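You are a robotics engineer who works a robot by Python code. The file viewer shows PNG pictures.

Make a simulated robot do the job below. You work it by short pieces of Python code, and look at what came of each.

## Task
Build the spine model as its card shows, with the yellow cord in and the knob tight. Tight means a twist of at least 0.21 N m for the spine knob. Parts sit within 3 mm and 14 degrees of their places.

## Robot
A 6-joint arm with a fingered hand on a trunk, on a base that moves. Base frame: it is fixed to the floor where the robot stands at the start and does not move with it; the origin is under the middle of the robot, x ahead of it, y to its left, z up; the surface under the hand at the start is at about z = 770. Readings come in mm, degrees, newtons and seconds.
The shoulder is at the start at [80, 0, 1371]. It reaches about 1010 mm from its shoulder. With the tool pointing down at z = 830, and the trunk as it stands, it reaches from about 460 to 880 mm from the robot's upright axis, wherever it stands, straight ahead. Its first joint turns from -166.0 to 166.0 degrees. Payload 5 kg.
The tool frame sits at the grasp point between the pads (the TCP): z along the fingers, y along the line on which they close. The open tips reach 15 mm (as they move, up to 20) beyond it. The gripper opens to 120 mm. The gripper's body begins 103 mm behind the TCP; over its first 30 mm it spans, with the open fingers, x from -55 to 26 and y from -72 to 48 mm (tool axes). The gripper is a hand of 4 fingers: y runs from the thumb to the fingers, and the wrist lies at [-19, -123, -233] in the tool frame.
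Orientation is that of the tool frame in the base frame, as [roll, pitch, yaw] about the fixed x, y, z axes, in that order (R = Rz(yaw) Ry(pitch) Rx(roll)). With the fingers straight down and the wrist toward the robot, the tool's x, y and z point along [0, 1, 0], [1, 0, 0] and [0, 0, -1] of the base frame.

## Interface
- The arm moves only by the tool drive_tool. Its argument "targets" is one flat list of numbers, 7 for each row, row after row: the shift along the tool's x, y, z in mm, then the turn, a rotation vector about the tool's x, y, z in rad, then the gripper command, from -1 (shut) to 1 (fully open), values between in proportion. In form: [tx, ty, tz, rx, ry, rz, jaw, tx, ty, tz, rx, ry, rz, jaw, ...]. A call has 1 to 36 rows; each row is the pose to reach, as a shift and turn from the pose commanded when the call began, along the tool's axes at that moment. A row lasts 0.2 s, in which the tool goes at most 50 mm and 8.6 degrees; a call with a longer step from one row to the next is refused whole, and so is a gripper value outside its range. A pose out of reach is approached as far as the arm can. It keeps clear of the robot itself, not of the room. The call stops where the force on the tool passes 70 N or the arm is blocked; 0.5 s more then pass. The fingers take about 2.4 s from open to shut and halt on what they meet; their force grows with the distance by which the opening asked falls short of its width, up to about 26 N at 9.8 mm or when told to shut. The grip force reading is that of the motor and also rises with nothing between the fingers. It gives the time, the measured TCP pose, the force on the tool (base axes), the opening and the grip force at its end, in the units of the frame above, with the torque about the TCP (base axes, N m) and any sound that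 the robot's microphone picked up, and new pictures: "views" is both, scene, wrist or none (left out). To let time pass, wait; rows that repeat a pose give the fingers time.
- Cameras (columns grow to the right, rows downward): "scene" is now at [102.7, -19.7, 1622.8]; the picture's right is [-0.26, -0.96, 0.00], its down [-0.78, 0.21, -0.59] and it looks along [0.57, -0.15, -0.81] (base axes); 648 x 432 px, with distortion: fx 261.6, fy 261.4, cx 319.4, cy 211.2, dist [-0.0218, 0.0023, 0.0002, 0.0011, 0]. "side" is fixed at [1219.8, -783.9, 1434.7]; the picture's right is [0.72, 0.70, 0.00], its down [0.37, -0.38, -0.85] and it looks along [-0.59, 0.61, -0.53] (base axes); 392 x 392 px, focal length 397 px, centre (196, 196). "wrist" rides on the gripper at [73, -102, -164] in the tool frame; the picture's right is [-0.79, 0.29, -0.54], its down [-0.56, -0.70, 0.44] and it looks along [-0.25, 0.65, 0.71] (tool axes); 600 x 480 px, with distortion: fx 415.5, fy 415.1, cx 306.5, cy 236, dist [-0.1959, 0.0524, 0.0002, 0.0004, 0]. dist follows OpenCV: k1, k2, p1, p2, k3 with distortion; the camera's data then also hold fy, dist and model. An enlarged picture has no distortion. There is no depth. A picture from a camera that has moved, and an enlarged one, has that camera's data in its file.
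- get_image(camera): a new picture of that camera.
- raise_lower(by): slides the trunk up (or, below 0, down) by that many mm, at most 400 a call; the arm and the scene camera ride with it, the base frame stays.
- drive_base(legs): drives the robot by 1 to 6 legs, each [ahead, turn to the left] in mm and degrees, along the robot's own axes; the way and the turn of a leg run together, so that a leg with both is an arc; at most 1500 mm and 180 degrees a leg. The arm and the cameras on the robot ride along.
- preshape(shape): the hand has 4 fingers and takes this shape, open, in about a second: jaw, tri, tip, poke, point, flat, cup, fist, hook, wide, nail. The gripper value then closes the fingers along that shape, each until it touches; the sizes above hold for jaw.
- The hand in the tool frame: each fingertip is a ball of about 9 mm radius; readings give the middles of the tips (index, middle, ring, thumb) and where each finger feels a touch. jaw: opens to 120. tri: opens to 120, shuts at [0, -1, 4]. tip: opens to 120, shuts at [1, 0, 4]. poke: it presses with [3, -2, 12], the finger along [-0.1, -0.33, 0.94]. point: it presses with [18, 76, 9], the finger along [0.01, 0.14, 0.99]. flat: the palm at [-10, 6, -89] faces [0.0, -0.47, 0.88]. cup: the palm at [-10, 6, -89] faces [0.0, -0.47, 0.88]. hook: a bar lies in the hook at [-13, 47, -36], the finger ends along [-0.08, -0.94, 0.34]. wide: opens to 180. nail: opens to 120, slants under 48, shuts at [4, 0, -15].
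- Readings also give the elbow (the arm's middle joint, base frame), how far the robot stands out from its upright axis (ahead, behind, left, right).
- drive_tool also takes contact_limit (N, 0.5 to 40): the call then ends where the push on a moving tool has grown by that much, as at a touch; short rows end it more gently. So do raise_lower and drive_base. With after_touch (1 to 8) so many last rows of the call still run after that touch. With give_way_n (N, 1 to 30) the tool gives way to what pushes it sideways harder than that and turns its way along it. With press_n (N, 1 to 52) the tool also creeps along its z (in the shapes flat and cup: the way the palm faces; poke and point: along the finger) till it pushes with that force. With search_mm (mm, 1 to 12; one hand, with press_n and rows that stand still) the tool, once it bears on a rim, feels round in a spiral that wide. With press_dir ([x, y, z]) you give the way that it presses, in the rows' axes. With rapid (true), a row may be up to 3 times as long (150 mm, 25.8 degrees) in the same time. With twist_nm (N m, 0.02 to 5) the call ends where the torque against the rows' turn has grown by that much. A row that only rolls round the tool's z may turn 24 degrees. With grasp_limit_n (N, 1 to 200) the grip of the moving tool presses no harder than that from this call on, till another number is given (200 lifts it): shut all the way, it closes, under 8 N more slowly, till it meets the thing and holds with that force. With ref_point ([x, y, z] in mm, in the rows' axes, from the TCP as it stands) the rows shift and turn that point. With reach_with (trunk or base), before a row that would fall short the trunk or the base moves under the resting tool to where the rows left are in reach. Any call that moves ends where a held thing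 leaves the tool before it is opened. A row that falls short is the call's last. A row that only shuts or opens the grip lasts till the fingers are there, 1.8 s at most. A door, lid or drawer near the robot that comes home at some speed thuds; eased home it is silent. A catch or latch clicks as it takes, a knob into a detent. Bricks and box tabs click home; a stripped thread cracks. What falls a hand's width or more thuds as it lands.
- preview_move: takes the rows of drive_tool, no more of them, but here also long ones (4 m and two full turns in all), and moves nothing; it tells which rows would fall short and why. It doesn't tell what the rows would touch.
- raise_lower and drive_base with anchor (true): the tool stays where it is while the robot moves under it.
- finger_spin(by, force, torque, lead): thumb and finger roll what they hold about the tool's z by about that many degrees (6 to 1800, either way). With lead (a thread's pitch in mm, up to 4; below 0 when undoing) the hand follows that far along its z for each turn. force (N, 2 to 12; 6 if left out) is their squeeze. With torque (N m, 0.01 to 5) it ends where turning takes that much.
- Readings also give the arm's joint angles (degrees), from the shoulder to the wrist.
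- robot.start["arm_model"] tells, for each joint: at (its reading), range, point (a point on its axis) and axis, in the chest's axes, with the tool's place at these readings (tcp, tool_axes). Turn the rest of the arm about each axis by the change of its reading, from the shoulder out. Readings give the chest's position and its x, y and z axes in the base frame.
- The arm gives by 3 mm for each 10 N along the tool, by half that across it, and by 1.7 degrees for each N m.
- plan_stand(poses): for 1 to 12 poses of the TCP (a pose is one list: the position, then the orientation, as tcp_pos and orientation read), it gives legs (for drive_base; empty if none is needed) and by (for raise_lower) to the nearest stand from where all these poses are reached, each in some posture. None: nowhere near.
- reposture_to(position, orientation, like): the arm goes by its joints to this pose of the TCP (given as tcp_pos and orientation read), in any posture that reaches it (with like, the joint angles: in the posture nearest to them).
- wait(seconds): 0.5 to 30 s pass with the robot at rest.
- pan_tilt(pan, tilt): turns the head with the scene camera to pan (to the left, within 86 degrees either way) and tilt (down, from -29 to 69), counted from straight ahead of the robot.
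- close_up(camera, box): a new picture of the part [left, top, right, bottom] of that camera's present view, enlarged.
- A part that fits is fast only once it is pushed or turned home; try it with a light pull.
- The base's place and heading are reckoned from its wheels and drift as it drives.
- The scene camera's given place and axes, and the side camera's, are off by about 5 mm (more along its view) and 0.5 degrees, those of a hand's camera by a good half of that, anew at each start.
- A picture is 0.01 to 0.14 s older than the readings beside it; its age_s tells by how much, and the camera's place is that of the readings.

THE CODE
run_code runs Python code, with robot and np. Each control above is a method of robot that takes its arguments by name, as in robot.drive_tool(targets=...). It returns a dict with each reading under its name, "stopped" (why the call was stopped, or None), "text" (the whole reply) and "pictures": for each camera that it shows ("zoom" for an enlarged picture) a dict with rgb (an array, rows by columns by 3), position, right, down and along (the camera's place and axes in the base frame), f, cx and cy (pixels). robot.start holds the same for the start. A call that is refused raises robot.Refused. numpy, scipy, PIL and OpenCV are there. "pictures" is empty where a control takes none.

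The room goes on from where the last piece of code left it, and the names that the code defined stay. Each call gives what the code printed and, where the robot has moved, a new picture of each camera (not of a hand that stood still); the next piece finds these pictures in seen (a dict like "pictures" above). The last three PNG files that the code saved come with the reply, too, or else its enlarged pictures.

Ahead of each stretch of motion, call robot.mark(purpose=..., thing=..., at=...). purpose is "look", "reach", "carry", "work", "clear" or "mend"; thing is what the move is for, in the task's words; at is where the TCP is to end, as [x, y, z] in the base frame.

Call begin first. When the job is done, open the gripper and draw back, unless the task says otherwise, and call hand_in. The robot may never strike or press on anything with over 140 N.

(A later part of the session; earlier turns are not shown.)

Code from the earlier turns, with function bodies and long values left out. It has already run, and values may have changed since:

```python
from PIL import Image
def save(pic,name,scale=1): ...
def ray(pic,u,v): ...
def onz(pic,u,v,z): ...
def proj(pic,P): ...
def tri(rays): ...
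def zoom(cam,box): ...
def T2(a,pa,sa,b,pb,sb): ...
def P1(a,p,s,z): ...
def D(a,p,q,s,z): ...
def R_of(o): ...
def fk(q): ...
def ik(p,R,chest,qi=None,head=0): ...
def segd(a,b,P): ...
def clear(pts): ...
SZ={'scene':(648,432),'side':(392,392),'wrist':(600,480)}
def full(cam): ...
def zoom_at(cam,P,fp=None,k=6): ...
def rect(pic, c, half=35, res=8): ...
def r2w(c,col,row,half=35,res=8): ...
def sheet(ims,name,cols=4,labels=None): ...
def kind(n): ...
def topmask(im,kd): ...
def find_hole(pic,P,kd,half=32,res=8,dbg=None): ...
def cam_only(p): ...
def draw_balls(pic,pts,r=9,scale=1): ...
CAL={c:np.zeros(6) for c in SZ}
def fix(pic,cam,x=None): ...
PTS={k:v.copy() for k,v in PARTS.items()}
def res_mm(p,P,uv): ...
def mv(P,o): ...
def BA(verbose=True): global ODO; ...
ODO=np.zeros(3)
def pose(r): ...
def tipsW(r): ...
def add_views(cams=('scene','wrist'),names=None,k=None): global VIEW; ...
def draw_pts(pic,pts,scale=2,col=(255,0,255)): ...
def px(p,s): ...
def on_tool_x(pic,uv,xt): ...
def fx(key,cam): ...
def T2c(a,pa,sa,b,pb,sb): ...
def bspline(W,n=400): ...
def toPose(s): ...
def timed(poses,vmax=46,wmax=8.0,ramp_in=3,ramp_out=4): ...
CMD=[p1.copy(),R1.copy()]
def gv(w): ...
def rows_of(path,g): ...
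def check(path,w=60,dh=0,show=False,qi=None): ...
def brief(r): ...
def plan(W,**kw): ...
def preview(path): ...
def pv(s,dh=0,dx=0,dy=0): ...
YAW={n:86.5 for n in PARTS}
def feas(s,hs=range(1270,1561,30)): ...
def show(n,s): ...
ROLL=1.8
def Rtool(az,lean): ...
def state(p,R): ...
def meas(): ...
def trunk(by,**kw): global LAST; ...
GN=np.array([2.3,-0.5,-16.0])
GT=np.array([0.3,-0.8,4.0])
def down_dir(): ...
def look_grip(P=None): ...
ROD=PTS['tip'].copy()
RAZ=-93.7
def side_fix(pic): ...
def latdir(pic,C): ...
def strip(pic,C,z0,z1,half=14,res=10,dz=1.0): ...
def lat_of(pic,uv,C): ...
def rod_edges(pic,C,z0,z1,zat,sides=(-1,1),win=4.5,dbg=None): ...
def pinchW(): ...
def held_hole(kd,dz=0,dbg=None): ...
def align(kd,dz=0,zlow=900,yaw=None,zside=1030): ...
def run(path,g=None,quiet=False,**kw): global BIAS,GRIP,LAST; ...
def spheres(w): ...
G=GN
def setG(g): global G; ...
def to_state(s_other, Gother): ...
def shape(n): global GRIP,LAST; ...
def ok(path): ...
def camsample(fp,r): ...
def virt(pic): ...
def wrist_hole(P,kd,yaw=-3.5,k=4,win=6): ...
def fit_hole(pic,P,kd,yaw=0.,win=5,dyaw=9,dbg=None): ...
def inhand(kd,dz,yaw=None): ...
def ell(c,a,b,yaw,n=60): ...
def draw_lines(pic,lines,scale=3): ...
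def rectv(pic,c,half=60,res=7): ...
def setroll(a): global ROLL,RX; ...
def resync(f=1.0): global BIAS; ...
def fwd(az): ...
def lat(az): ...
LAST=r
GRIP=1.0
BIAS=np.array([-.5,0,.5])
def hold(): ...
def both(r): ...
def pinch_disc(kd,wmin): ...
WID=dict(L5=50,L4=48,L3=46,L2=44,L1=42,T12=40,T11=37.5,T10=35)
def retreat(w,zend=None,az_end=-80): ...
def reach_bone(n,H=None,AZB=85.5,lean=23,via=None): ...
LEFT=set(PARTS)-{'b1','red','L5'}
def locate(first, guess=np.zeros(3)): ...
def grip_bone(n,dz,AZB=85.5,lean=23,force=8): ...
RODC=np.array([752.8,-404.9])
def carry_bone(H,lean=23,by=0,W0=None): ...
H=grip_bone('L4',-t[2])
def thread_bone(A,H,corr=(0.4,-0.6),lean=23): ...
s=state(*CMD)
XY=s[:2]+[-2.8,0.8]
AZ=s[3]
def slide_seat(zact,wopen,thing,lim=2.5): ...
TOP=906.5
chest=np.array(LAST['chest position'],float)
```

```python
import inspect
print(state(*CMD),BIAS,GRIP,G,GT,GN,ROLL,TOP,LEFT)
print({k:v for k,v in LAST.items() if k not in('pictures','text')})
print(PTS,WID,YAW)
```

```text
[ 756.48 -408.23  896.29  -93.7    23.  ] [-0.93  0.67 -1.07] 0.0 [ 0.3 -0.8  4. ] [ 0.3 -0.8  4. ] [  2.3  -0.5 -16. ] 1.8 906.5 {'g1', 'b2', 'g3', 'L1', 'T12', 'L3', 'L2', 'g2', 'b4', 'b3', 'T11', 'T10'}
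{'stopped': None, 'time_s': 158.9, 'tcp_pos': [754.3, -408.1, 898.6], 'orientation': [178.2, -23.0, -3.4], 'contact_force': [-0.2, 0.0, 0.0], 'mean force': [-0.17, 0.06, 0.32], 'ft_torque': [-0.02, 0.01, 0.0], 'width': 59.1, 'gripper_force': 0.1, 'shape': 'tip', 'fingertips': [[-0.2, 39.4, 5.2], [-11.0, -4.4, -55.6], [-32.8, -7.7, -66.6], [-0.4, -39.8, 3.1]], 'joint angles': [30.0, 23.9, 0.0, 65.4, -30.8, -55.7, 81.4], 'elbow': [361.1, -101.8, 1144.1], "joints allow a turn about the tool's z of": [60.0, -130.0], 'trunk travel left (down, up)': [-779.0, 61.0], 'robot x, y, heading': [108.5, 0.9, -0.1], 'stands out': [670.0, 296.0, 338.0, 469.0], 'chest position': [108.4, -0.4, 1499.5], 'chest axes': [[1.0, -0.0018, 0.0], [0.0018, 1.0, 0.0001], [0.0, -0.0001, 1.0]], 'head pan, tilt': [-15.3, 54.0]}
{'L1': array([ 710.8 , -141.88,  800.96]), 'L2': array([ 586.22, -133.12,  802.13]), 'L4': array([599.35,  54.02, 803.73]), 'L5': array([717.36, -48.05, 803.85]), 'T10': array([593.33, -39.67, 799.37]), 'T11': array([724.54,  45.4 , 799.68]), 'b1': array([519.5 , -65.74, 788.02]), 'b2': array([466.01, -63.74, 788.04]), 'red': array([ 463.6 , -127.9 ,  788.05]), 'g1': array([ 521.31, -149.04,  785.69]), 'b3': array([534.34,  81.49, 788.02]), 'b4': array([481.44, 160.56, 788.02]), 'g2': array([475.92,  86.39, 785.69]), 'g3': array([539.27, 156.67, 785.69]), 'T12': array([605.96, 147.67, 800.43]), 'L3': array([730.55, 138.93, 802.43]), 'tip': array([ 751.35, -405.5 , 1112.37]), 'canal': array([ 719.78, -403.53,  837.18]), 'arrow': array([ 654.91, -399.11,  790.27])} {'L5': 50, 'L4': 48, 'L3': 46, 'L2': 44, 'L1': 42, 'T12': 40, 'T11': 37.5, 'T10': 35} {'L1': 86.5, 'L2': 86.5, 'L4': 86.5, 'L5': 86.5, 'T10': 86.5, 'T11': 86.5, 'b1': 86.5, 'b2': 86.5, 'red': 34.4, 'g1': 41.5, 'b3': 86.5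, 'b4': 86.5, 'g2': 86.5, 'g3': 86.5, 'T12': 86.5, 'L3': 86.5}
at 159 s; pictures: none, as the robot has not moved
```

```python
save(full('scene'),'a.png',2);save(full('side'),'b.png',2.5);save(full('wrist'),'c.png',1.5)
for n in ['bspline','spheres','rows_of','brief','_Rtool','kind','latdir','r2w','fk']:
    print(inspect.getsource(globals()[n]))
print(CAL,ODO,RAZ,RODC,chest,SZ)
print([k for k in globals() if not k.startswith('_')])
```

```text
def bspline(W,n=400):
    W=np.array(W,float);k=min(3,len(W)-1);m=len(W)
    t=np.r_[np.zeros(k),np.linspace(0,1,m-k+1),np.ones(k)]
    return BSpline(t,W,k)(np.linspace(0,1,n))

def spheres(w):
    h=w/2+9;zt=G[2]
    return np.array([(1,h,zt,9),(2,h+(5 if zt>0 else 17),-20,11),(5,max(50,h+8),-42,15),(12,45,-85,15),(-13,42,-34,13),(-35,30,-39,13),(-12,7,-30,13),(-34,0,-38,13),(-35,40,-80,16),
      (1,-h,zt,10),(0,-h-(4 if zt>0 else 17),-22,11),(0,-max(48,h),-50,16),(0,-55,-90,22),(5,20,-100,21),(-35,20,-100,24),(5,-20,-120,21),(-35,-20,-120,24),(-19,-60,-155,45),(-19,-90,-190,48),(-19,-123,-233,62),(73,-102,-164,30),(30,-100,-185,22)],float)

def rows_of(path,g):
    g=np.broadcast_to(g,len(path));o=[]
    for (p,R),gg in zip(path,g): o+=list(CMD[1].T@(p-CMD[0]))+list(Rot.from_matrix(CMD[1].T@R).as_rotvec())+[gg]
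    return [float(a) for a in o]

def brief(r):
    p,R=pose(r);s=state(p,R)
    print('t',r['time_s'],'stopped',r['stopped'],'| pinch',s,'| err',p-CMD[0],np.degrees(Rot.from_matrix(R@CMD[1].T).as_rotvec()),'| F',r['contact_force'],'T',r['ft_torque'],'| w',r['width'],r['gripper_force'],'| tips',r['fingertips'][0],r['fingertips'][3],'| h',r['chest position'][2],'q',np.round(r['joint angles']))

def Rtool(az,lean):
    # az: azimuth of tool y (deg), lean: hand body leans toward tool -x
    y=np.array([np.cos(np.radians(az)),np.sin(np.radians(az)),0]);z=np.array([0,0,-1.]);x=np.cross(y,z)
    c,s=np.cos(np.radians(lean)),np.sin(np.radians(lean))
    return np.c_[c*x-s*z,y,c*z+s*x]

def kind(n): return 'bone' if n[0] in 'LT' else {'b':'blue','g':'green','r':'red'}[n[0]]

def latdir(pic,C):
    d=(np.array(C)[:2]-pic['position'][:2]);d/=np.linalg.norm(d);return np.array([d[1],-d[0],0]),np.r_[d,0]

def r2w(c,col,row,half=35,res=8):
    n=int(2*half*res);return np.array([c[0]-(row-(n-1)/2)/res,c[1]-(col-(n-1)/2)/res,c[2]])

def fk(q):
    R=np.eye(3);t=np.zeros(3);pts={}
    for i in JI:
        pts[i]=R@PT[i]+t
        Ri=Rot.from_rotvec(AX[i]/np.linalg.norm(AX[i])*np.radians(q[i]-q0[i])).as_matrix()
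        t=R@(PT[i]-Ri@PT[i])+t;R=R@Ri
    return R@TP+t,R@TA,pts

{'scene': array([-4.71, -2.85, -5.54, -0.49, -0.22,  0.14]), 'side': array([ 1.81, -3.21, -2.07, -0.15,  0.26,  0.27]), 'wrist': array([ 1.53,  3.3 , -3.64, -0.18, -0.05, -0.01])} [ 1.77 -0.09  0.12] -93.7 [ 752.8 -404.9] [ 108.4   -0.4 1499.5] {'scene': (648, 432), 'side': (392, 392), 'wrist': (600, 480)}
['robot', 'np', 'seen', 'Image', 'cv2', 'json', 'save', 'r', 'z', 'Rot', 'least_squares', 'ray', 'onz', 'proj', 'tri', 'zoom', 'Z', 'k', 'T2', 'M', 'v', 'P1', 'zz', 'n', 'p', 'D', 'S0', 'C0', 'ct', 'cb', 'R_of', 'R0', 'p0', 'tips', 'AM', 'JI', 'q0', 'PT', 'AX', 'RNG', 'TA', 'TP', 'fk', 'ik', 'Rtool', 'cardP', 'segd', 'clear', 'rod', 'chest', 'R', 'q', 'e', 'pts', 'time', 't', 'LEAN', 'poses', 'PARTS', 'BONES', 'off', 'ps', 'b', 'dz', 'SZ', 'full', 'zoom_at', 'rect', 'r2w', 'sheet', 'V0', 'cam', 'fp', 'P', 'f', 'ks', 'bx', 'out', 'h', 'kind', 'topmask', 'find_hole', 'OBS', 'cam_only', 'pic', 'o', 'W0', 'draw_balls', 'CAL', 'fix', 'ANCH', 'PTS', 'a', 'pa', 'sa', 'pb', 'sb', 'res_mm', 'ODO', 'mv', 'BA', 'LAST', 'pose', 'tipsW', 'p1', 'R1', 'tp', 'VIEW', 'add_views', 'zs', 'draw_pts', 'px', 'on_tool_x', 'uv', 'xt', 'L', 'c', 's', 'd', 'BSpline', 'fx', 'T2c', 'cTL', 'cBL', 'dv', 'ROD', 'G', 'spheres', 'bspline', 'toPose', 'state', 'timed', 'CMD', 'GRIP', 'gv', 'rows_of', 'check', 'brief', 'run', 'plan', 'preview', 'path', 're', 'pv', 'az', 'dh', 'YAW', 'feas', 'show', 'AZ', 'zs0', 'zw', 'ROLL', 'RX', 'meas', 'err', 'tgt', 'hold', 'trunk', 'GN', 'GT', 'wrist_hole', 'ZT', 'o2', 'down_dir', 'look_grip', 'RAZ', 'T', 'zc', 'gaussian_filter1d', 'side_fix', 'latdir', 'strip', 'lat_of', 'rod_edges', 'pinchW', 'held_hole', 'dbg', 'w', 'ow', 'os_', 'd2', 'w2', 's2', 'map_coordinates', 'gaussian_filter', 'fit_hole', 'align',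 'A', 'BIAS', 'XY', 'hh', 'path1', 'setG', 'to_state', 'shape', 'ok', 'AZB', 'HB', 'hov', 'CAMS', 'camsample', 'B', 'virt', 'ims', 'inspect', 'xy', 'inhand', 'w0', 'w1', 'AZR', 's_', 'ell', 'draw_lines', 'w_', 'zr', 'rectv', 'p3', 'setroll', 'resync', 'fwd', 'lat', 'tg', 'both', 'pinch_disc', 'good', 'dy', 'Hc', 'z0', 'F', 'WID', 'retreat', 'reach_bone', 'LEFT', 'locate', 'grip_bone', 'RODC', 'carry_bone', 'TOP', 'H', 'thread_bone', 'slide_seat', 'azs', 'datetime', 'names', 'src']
at 159 s; pictures: a.png, b.png, c.png
```

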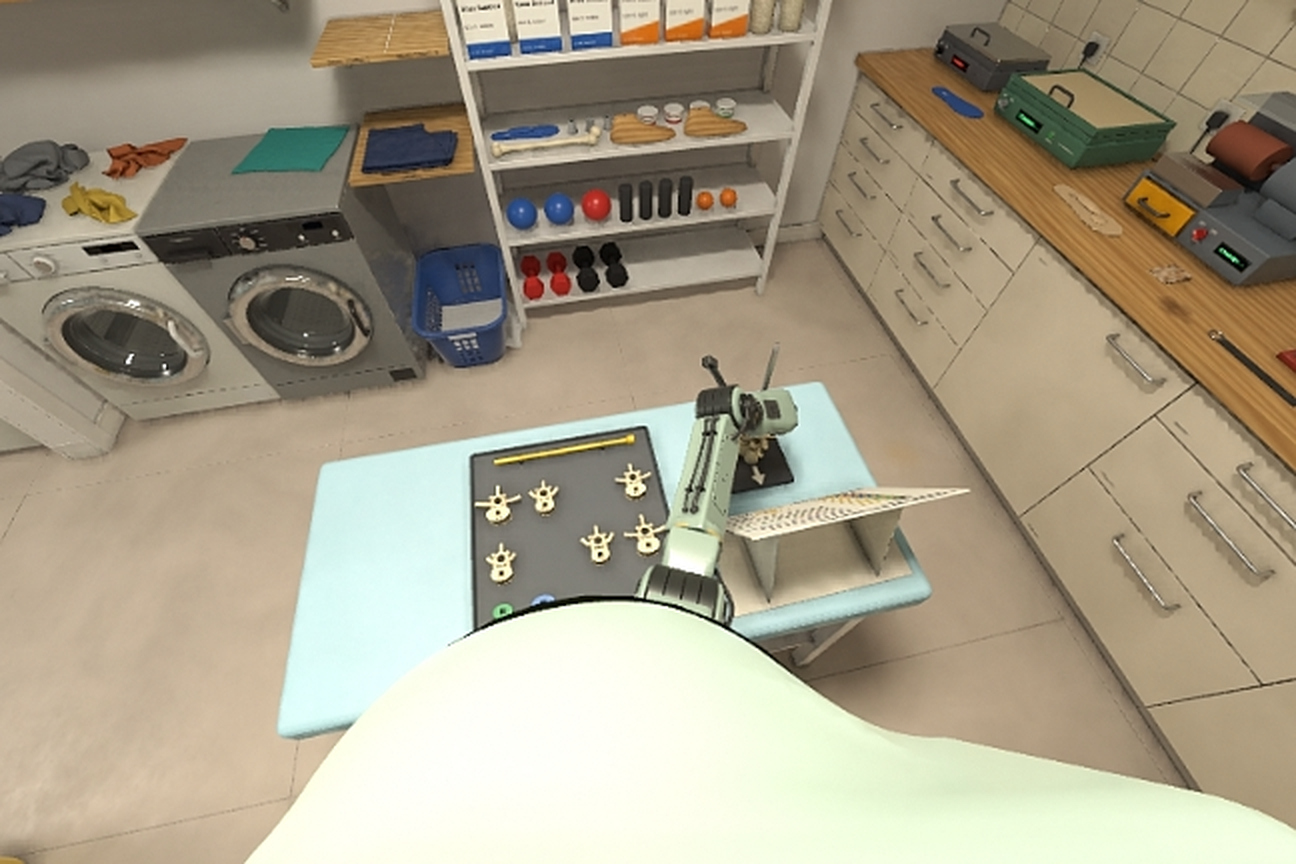

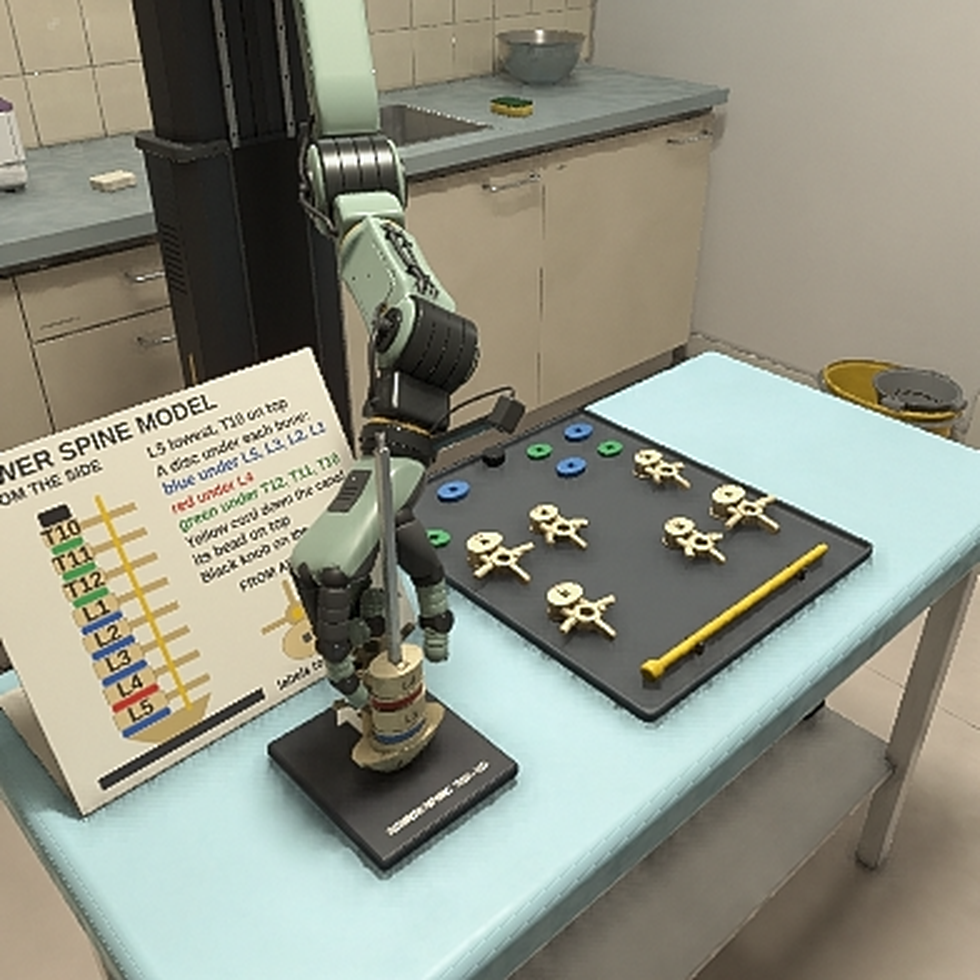

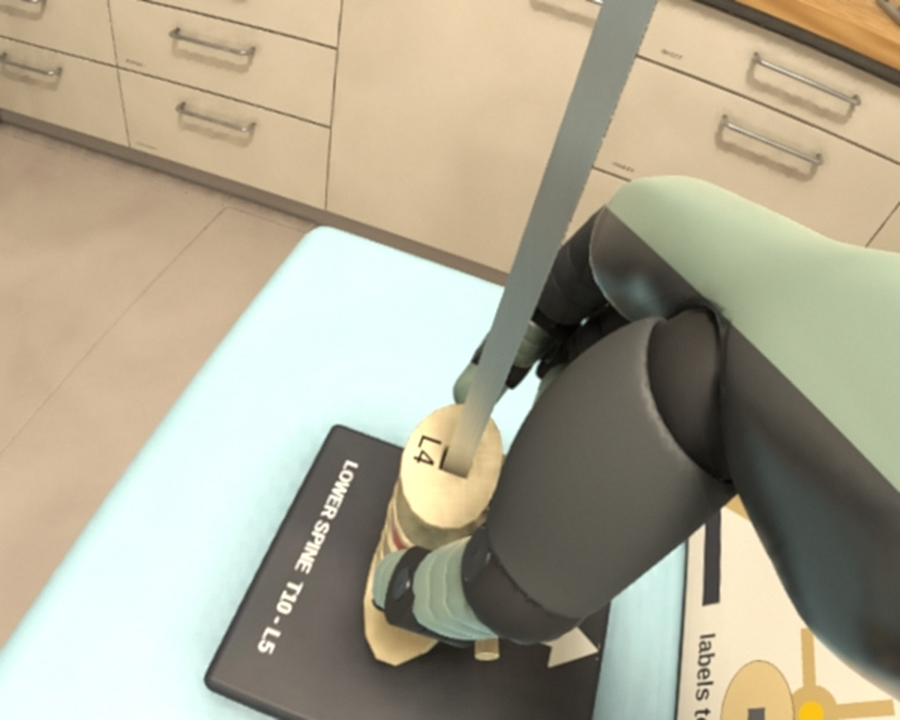

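```python
def reach_disc(n,az,lean=15,H=None,via=None,wopen=47.5,zh=803,go=True):
    b=PTS[n];h=LAST['chest position'][2];dh=0 if H is None else H-h
    s=state(*CMD);xy=b[:2]+[1,-0.5];e=np.r_[xy,zh-dh,az,lean]
    if dh<-1: W=[via if via is not None else np.r_[0.5*s[:2]+0.5*xy+[20,20],max(s[2],e[2]),0.5*(s[3]+az),lean+2],e+[4,-6,4,0,0],e]
    else: W=[via if via is not None else np.r_[0.5*s[:2]+0.5*xy+[25,20],0.5*s[2]+440,0.5*(s[3]+az),lean+2],e+[0,0,60,0,0],e+[0,0,34,0,0],e+[0,0,17,0,0],e]
    path=plan(W,ramp_out=5);T=check(path,w=80)
    assert ok(path) and T[:,3].min()>85 and T[:,4].min()>30 and T[:,5].min()>20
    if not go: return path
    robot.mark(purpose='reach',thing=kind(n)+' disc',at=[float(b[0]),float(b[1]),772.+0*b[2]+2])
    r=run(path,np.interp(np.arange(len(path)),[0,8],[.8,gv(wopen)]))
    if abs(dh)>1: r=trunk(dh)
    dz=0.5*(BIAS[2]+pose(r)[0][2]-CMD[0][2])
    o=wrist_hole(b+[1,0,-dz],kind(n),yaw=(YAW[n]+45)%90-45,win=7);print('hole',o['P'],round(o['yaw'],1),o['size'],'dz',dz);Image.fromarray(o['img']).save('c.png')
    return o,dz
setG(GN);show('b3',[534.3,81.5,788,-82,15]);print(feas([534.3,81.5,788,-82,15],hs=[1499.5]));print(feas([752,-405,1125,-82,15],hs=[1499.5]),feas([752,-405,917,-82,23.5],hs=[1499.5]));setG(GT)
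retreat(60)
shape('nail');brief(LAST)
p=reach_disc('b3',-82,go=False)
```

```text
b3 [-82, 15] ((1330, -111, 69, 369), (1540, -84, 88, 372))
[(1499.5, -89, 76, 368)]
[(1499.5, -86, 289, 188)] [(1499.5, -50, 237, 101)]
rows 8 ikerr 0.0 j4min 69 j6min -70 armaxis-card 119 hand-card 100 hand-rod 8 lowest 895
t 161.0 stopped None | pinch [ 686.11 -265.73  929.22  -79.73   20.  ] | err [ 1.12 -0.75 -2.07] [0.19 0.03 0.27] | F [0.0, -0.2, 0.8] T [0.0, -0.03, 0.02] | w 59.1 0.0 | tips [-0.2, 39.4, 5.2] [-0.4, -39.8, 3.1] | h 1499.5 q [ 22.   4.   0. 100. -24. -69.  66.]
t 161.9 stopped None | pinch [ 681.18 -266.34  949.    -79.93   20.  ] | err [ 0.82 -0.57 -0.1 ] [ 0.07  0.01 -0.09] | F [-0.9, -0.1, -0.3] T [0.01, -0.03, -0.01] | w 118.8 0.0 | tips [0.5, 66.6, 4.1] [0.7, -70.9, 2.2] | h 1499.5 q [ 22.   4.   0. 100. -24. -69.  66.]
rows 14 ikerr 0.0 j4min 88 j6min -97 armaxis-card 166 hand-card 87 hand-rod 90 lowest 791
at 162 s; pictures: scene, wrist, side
```

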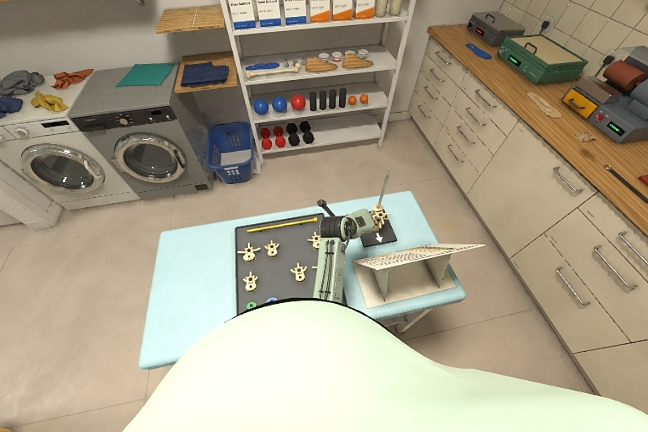

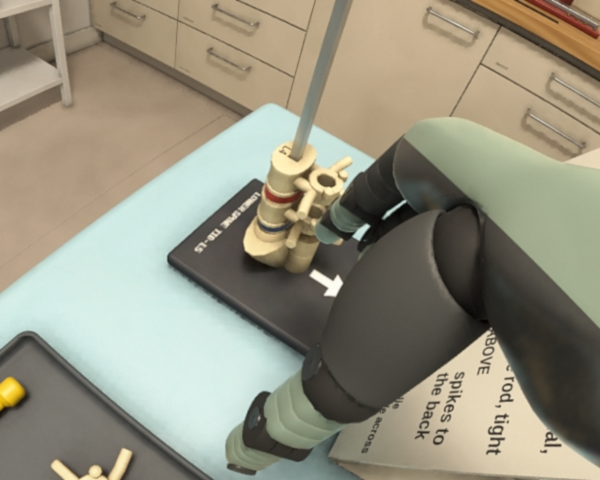

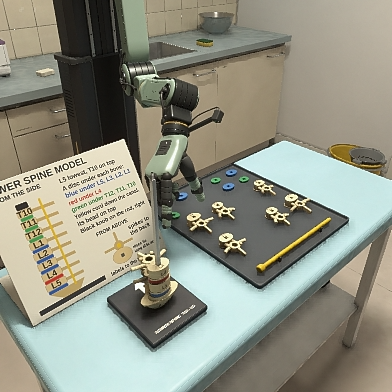

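```python
o,dz=reach_disc('b3',-82)
sh=locate('b3',np.array([0,0,-dz]))
look_grip()
```

```text
rows 14 ikerr 0.0 j4min 88 j6min -97 armaxis-card 166 hand-card 87 hand-rod 90 lowest 791
t 165.1 stopped None | pinch [533.91  82.49 801.22 -81.97  15.2 ] | err [-1.37  1.54 -1.77] [ 0.12 -0.18  0.03] | F [-0.4, -0.5, -0.3] T [0.01, -0.02, -0.02] | w 48.3 0.0 | tips [2.3, 33.6, -14.9] [2.5, -34.2, -17.2] | h 1499.5 q [-39.  -7.   0.  88. -40. -91. 129.]
hole [535.99  78.4  789.44] -2.6 [11.2  9.3] dz -1.4181593797846404
shift [ 1.76 -3.3   0.82] {'b3': np.float64(0.2), 'T10': np.float64(0.0), 'T11': np.float64(0.1), 'T12': np.float64(0.2), 'g3': np.float64(0.3)}
at 165 s; pictures: scene, wrist, side, c.png, a.png, b.png
```

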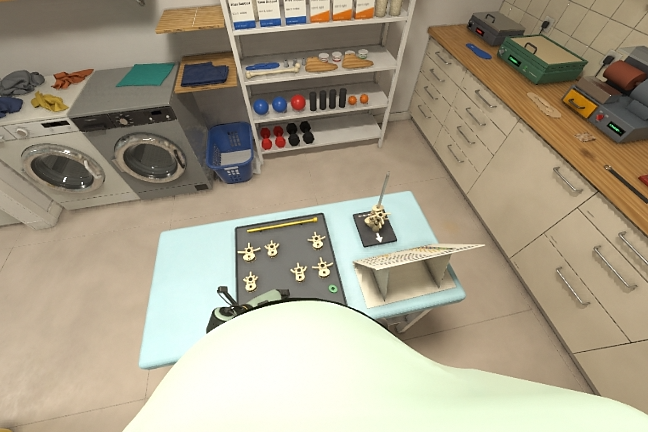

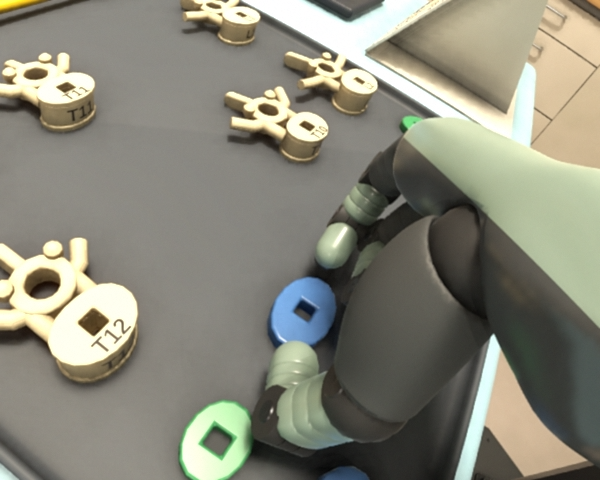

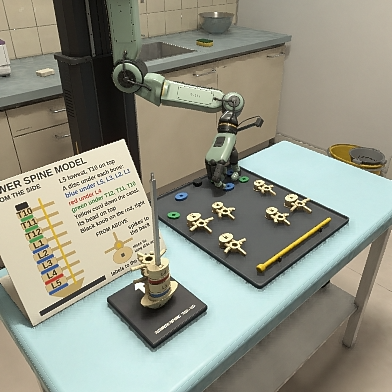

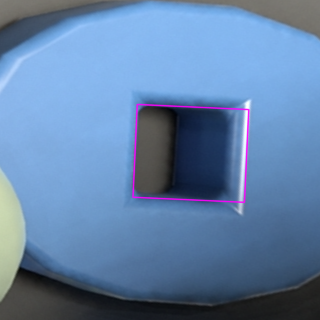

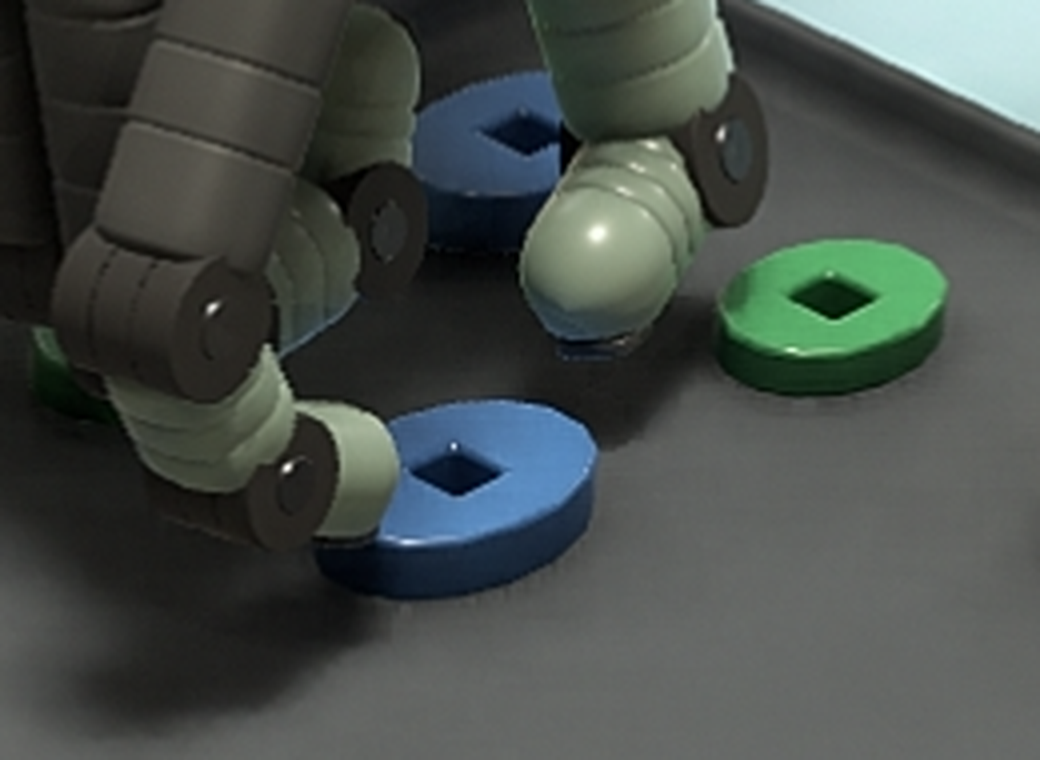

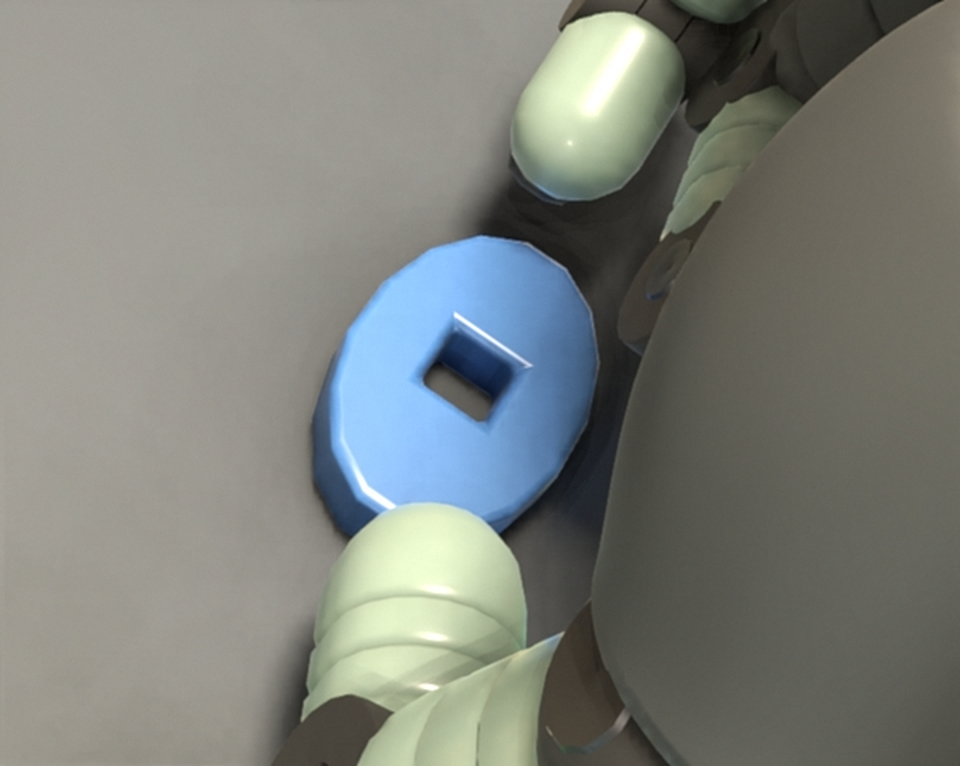

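```python
def lower_disc(hole,zt=788.,lim=2.5):
    s=state(*CMD);az,lean=s[3:5];xy=hole[:2]-0.8*fwd(az)+0.4*BIAS[:2]
    r=run([toPose(np.r_[xy,z,az,lean]) for z in [s[2]-1,s[2]-3]+list(np.arange(s[2]-6,zt-4.1,-2.))],contact_limit=lim)
    print('touch',r.get('touch'));return r
r=lower_disc(np.array([536.0,78.35]))
o=inhand('blue',0,yaw=-3.5);look_grip()
```

```text
t 167.5 stopped stopped in row 9: the force on the tool changed by as much as was asked; the commanded pose now lies on the row's line, as far along as the tool got | pinch [533.21  77.99 787.72 -81.97  15.2 ] | err [-1.61 -0.58 -1.06] [ 0.12 -0.18  0.03] | F [0.5, -0.2, 1.3] T [0.03, 0.01, 0.01] | w 48.3 0.1 | tips [2.3, 33.6, -14.9] [2.5, -34.2, -17.2] | h 1499.5 q [-38.  -6.   0.  85. -40. -89. 130.]
touch [None, None, None, [-4.0, -36.5, -7.3]]
in hand: forward 1.33 toward index -1.79 yaw -10.6 [11.2  9.3]
at 167 s; pictures: scene, wrist, side, a.png, b.png
```

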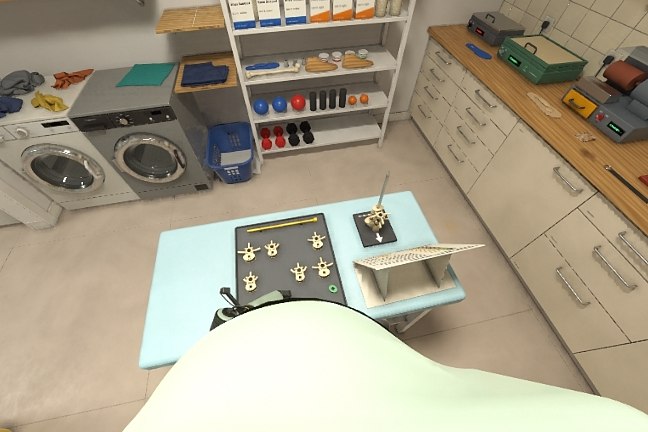

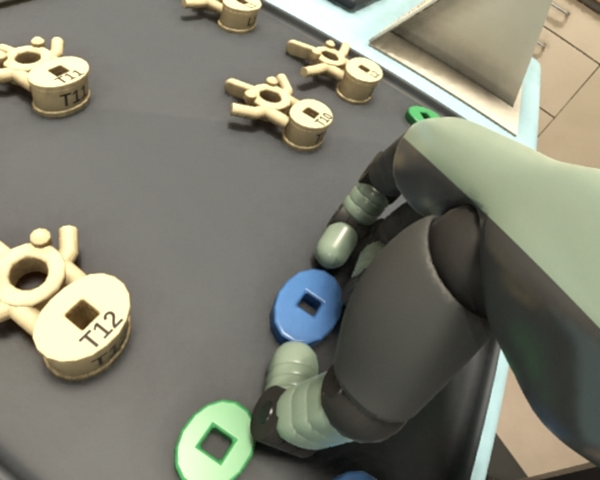

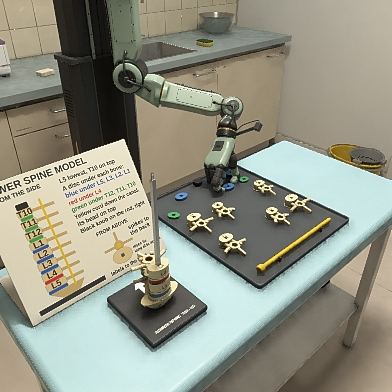

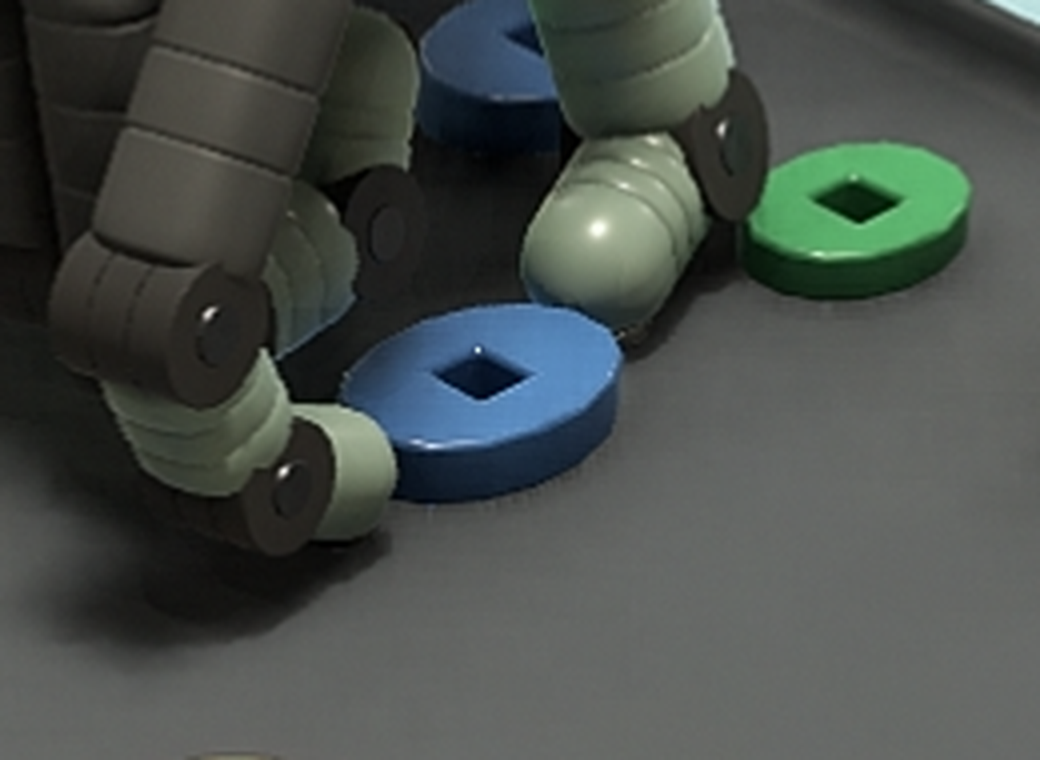

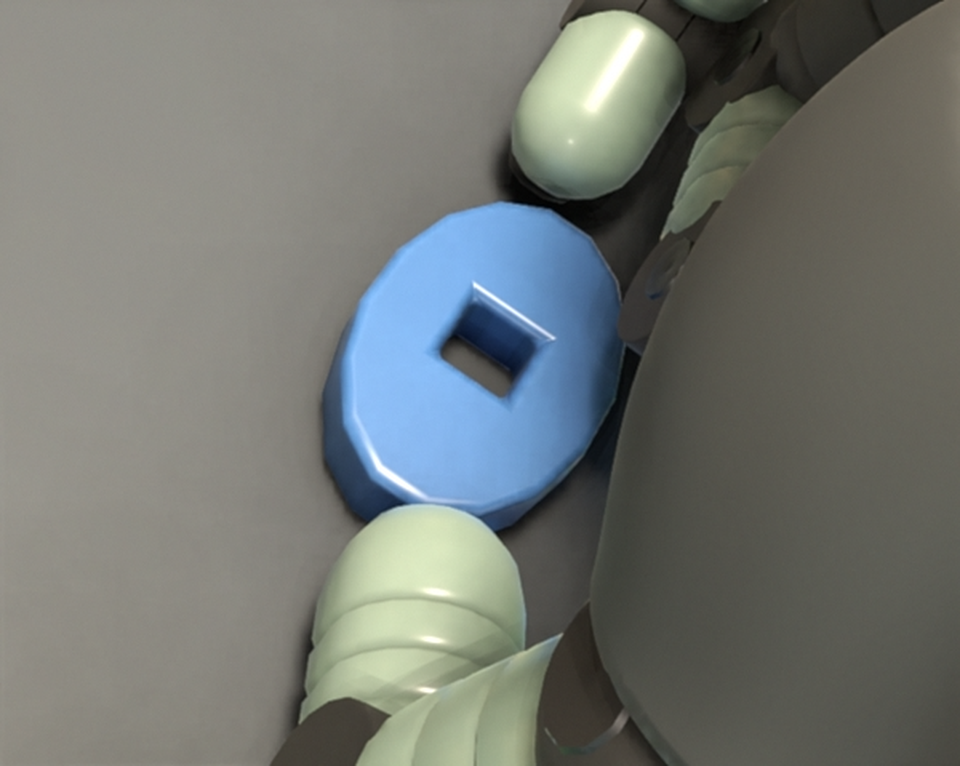

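```python
robot.mark(purpose='carry',thing='blue disc',at=[float(ROD[0]),float(ROD[1]),float(TOP-5)])
good=pinch_disc('blue',35);print(good)
o=inhand('blue',0,yaw=-3.5);look_grip()
```

```text
t 169.2 stopped None | pinch [533.02  79.34 786.83 -81.92  15.2 ] | err [-1.81  0.82 -1.96] [ 0.31 -0.16  0.08] | F [0.4, 1.0, 2.0] T [0.09, 0.02, 0.02] | w 38.9 5.2 | tips [3.2, 28.7, -14.4] [2.4, -28.9, -17.4] | h 1499.5 q [-38.  -6.   0.  85. -40. -89. 130.]
[[2.5, 21.3, -15.3], None, None, [1.0, -24.4, -12.8]]
t 170.2 stopped None | pinch [534.11  78.79 807.22 -81.97  15.2 ] | err [-0.71  0.22 -1.56] [ 0.12 -0.18  0.03] | F [-0.7, 0.4, 0.2] T [0.0, 0.02, 0.01] | w 38.6 5.0 | tips [3.2, 28.7, -14.4] [2.4, -28.9, -17.4] | h 1499.5 q [-38.  -7.   0.  90. -40. -92. 127.]
[[2.6, 21.3, -14.8], None, None, [2.6, -22.6, -15.0]]
True
in hand: forward 1.84 toward index -0.08 yaw -12.2 [11.2  9.5]
at 170 s; pictures: scene, wrist, side, a.png, b.png
```

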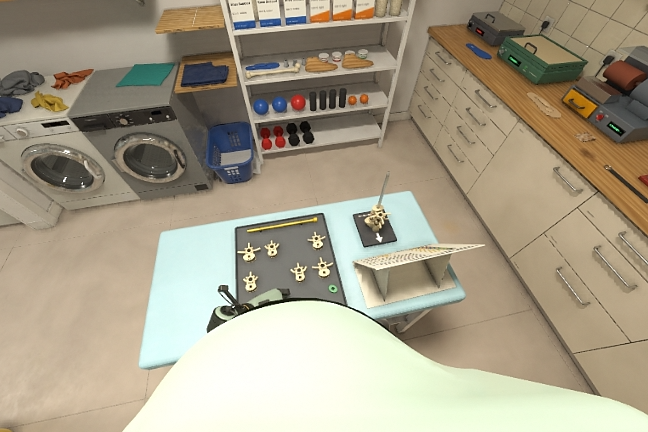

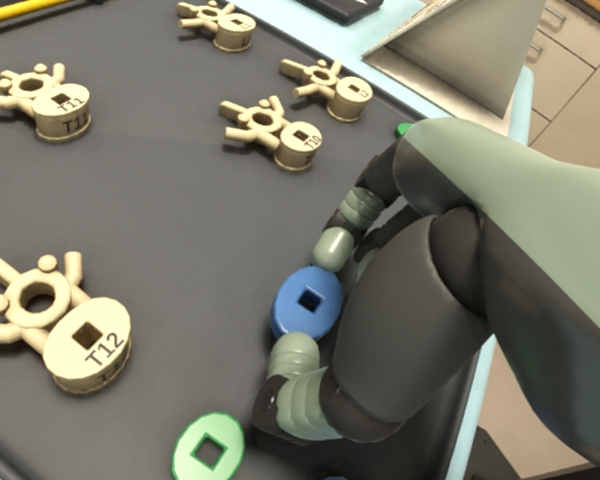

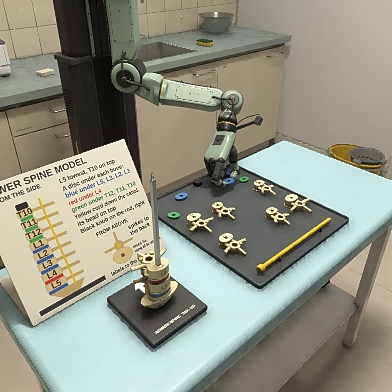

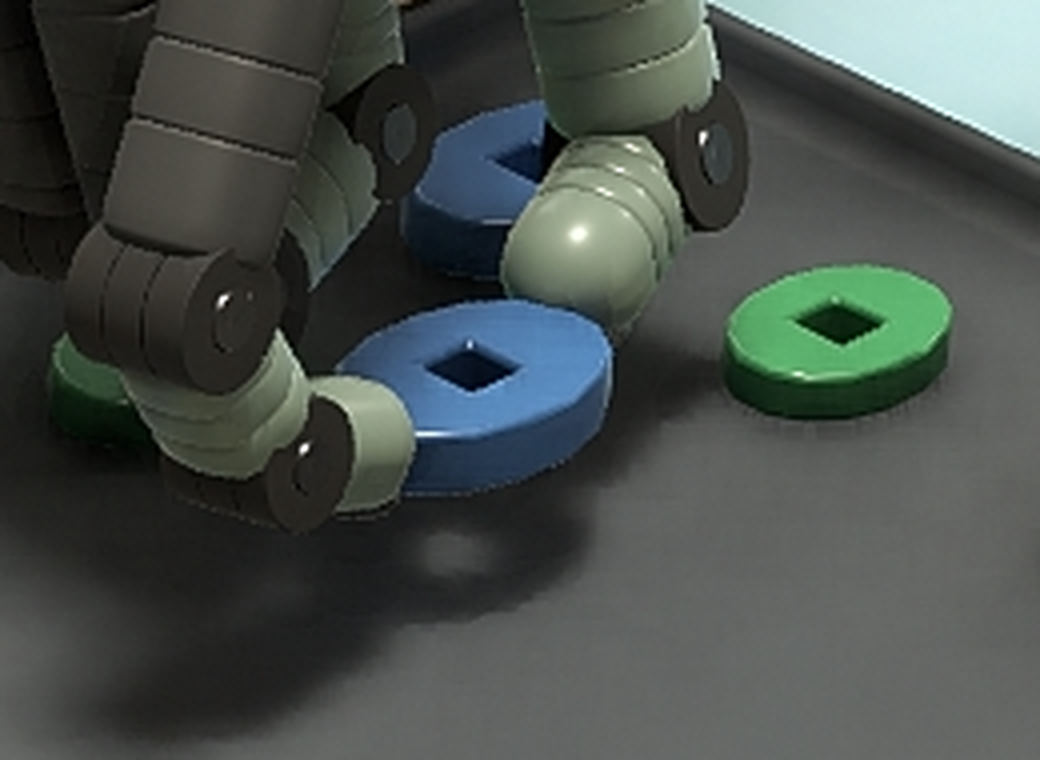

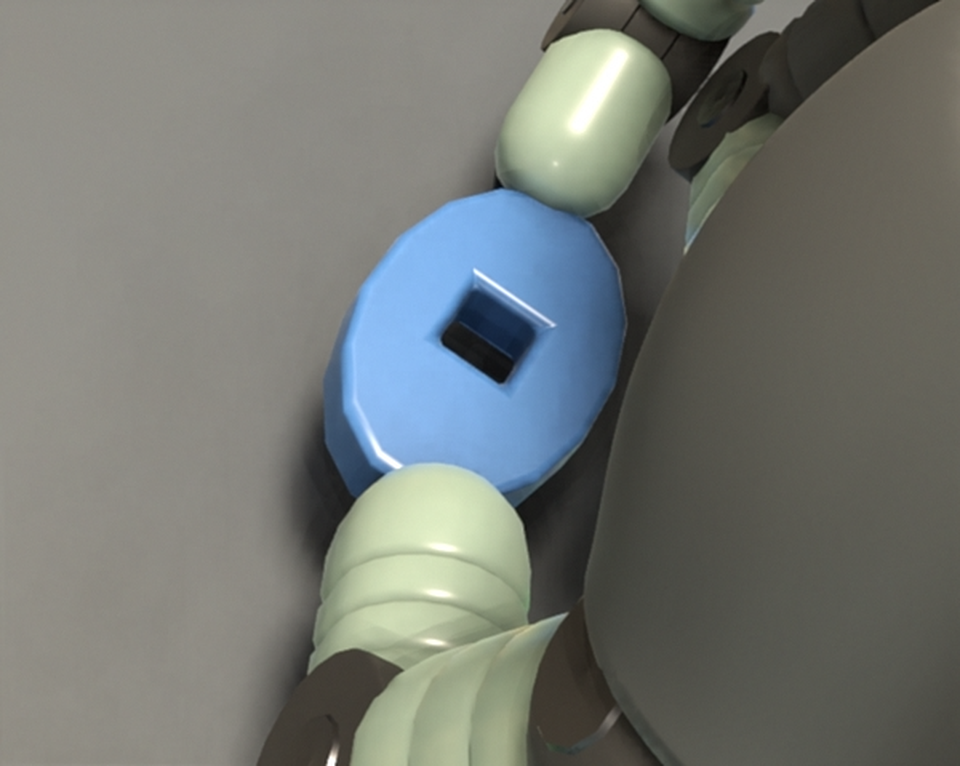

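```python
def held(kd,dz=0,yaw=None,bot=10):
    o=inhand(kd,dz,yaw);s=state(*CMD);d=o['P'][:2]-s[:2]
    return dict(kd=kd,top=dz,bot=bot,f=d@fwd(s[3]),l=d@lat(s[3]),yaw=(o['yaw']-s[3]+45)%90-45)
def carry(H,lean,W0,az0=-93.7,gap=11,go=True,by=0,mid=None):
    if by: r=trunk(by);assert both(r)
    s=state(*CMD);AZR=az0-H['yaw'];xy=RODC+[0.3,-0.5]-H['f']*fwd(AZR)-H['l']*lat(AZR);zh=1112.3+H['bot']+gap-BIAS[2]*.5
    W=[s+w for w in W0]+(mid if mid is not None else [])+[np.r_[xy+[-25,70],zh+55,AZR,lean],np.r_[xy,zh+42,AZR,lean],np.r_[xy,zh+22,AZR,lean],np.r_[xy,zh+11,AZR,lean],np.r_[xy,zh,AZR,lean]]
    path=plan(W,ramp_out=6);T=check(path,w=50);assert ok(path) and T[:,3].min()>85 and T[:,4].min()>30
    if not go: return path
    r=run(path);assert both(r)
    inhand(H['kd'],H['top'],yaw=-3.7);return align(H['kd'],dz=H['top'],zlow=max(880,TOP+12))
H=held('blue',0,-3.5);LEFT.discard('b3');print(H)
A=carry(H,15,[[0,0,35,0,0],[50,-90,170,0,0]])
```

```text
in hand: forward 1.84 toward index -0.08 yaw -12.2 [11.2  9.5]
{'kd': 'blue', 'top': 0, 'bot': 10, 'f': np.float64(1.8442981986488975), 'l': np.float64(-0.08030128898451012), 'yaw': np.float64(-12.202154160699536)}
rows 20 ikerr 0.0 j4min 92 j6min -101 armaxis-card 190 hand-card 145 hand-rod 19 lowest 809
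t 174.5 stopped None | pinch [ 748.69 -406.41 1129.73  -81.67   14.9 ] | err [-2.63 -0.64 -4.36] [ 0.08  0.11 -0.18] | F [0.5, 0.3, 0.1] T [-0.01, -0.03, 0.01] | w 38.5 5.2 | tips [3.3, 27.9, -15.1] [3.1, -29.5, -17.0] | h 1499.5 q [ 32.  32.   0.  92. -21. -88.  49.]
in hand: forward 2.21 toward index -0.56 yaw -12.1 [11.1 10. ]
hole [ 749.84 -405.15 1130.13] resid 0.79 rel pinch [1.15 1.26 0.4 ] yaw w/s -4.0 -5.5 size [11.2 10.1] [10.8 11.2]
rod wrist [0.15 0.15 0.  ] side [0.34 0.1  0.  ] | hole-rod [-1.81  1.36]  by triangulation [-1.51  0.36]  by reading [-2.66 -0.91]
at 175 s; pictures: scene, wrist, side, c.png
```

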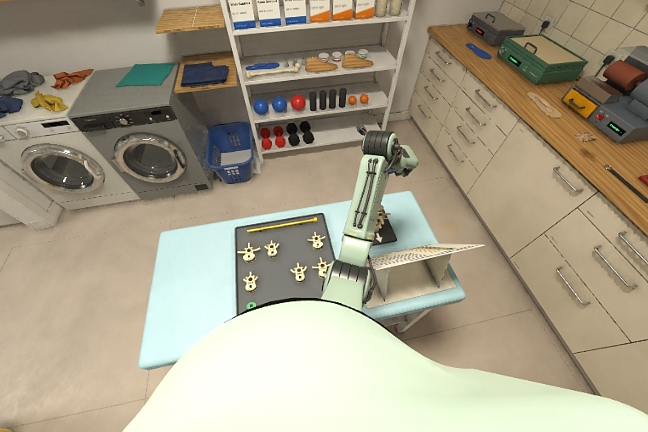

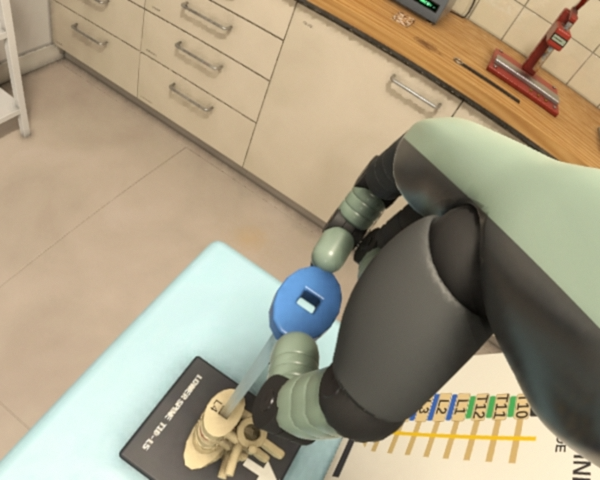

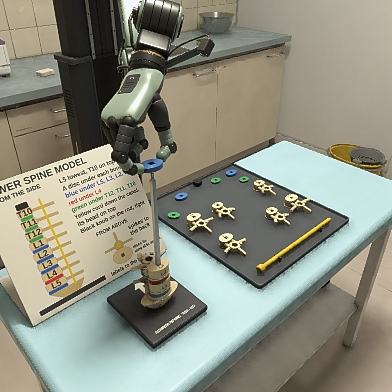

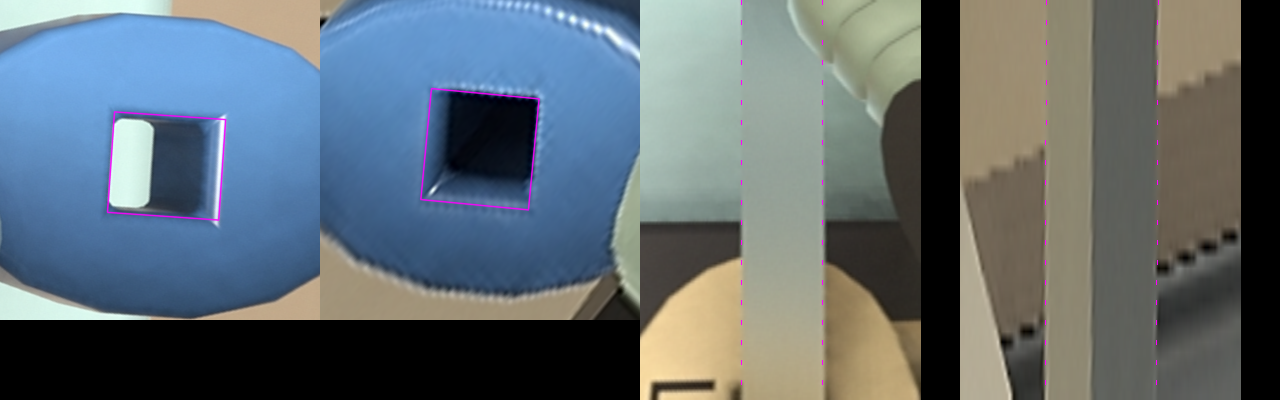

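```python
def thread(A,H,d,lim=3.5,past=30,daz=0):
    s=state(*CMD);XY=s[:2]+d;AZ=s[3]+daz;gap=A['P'][2]-H['top']-H['bot']-1112.3
    ds=[0.5,1.5]+list(np.arange(4,gap+13,3.5))+[gap+a for a in (14.5,16.5,18.5,21,24,28,33,39) if a<=past]
    r=run([toPose(np.r_[XY,s[2]-d_,AZ,s[4]]) for d_ in ds],contact_limit=lim)
    print(r.get('touch'));o=inhand(H['kd'],H['top'],yaw=-3.7);return r
r=thread(A,H,np.array([0.6,-0.8]),daz=0.5);look_grip()
```

```text
t 177.6 stopped None | pinch [ 749.42 -407.32 1093.84  -81.27   14.8 ] | err [-2.53 -0.76 -4.43] [ 0.06  0.21 -0.28] | F [0.2, 0.1, -0.8] T [0.02, 0.01, 0.01] | w 38.4 4.8 | tips [3.3, 27.9, -15.1] [3.1, -29.5, -17.0] | h 1499.5 q [ 32.  30.   0.  89. -20. -83.  51.]
[[2.5, 22.1, -14.8], None, None, [3.3, -22.0, -15.7]]
in hand: forward 2.2 toward index -0.3 yaw -16.0 [11.6 10.6]
at 178 s; pictures: scene, wrist, side, a.png, b.png
```

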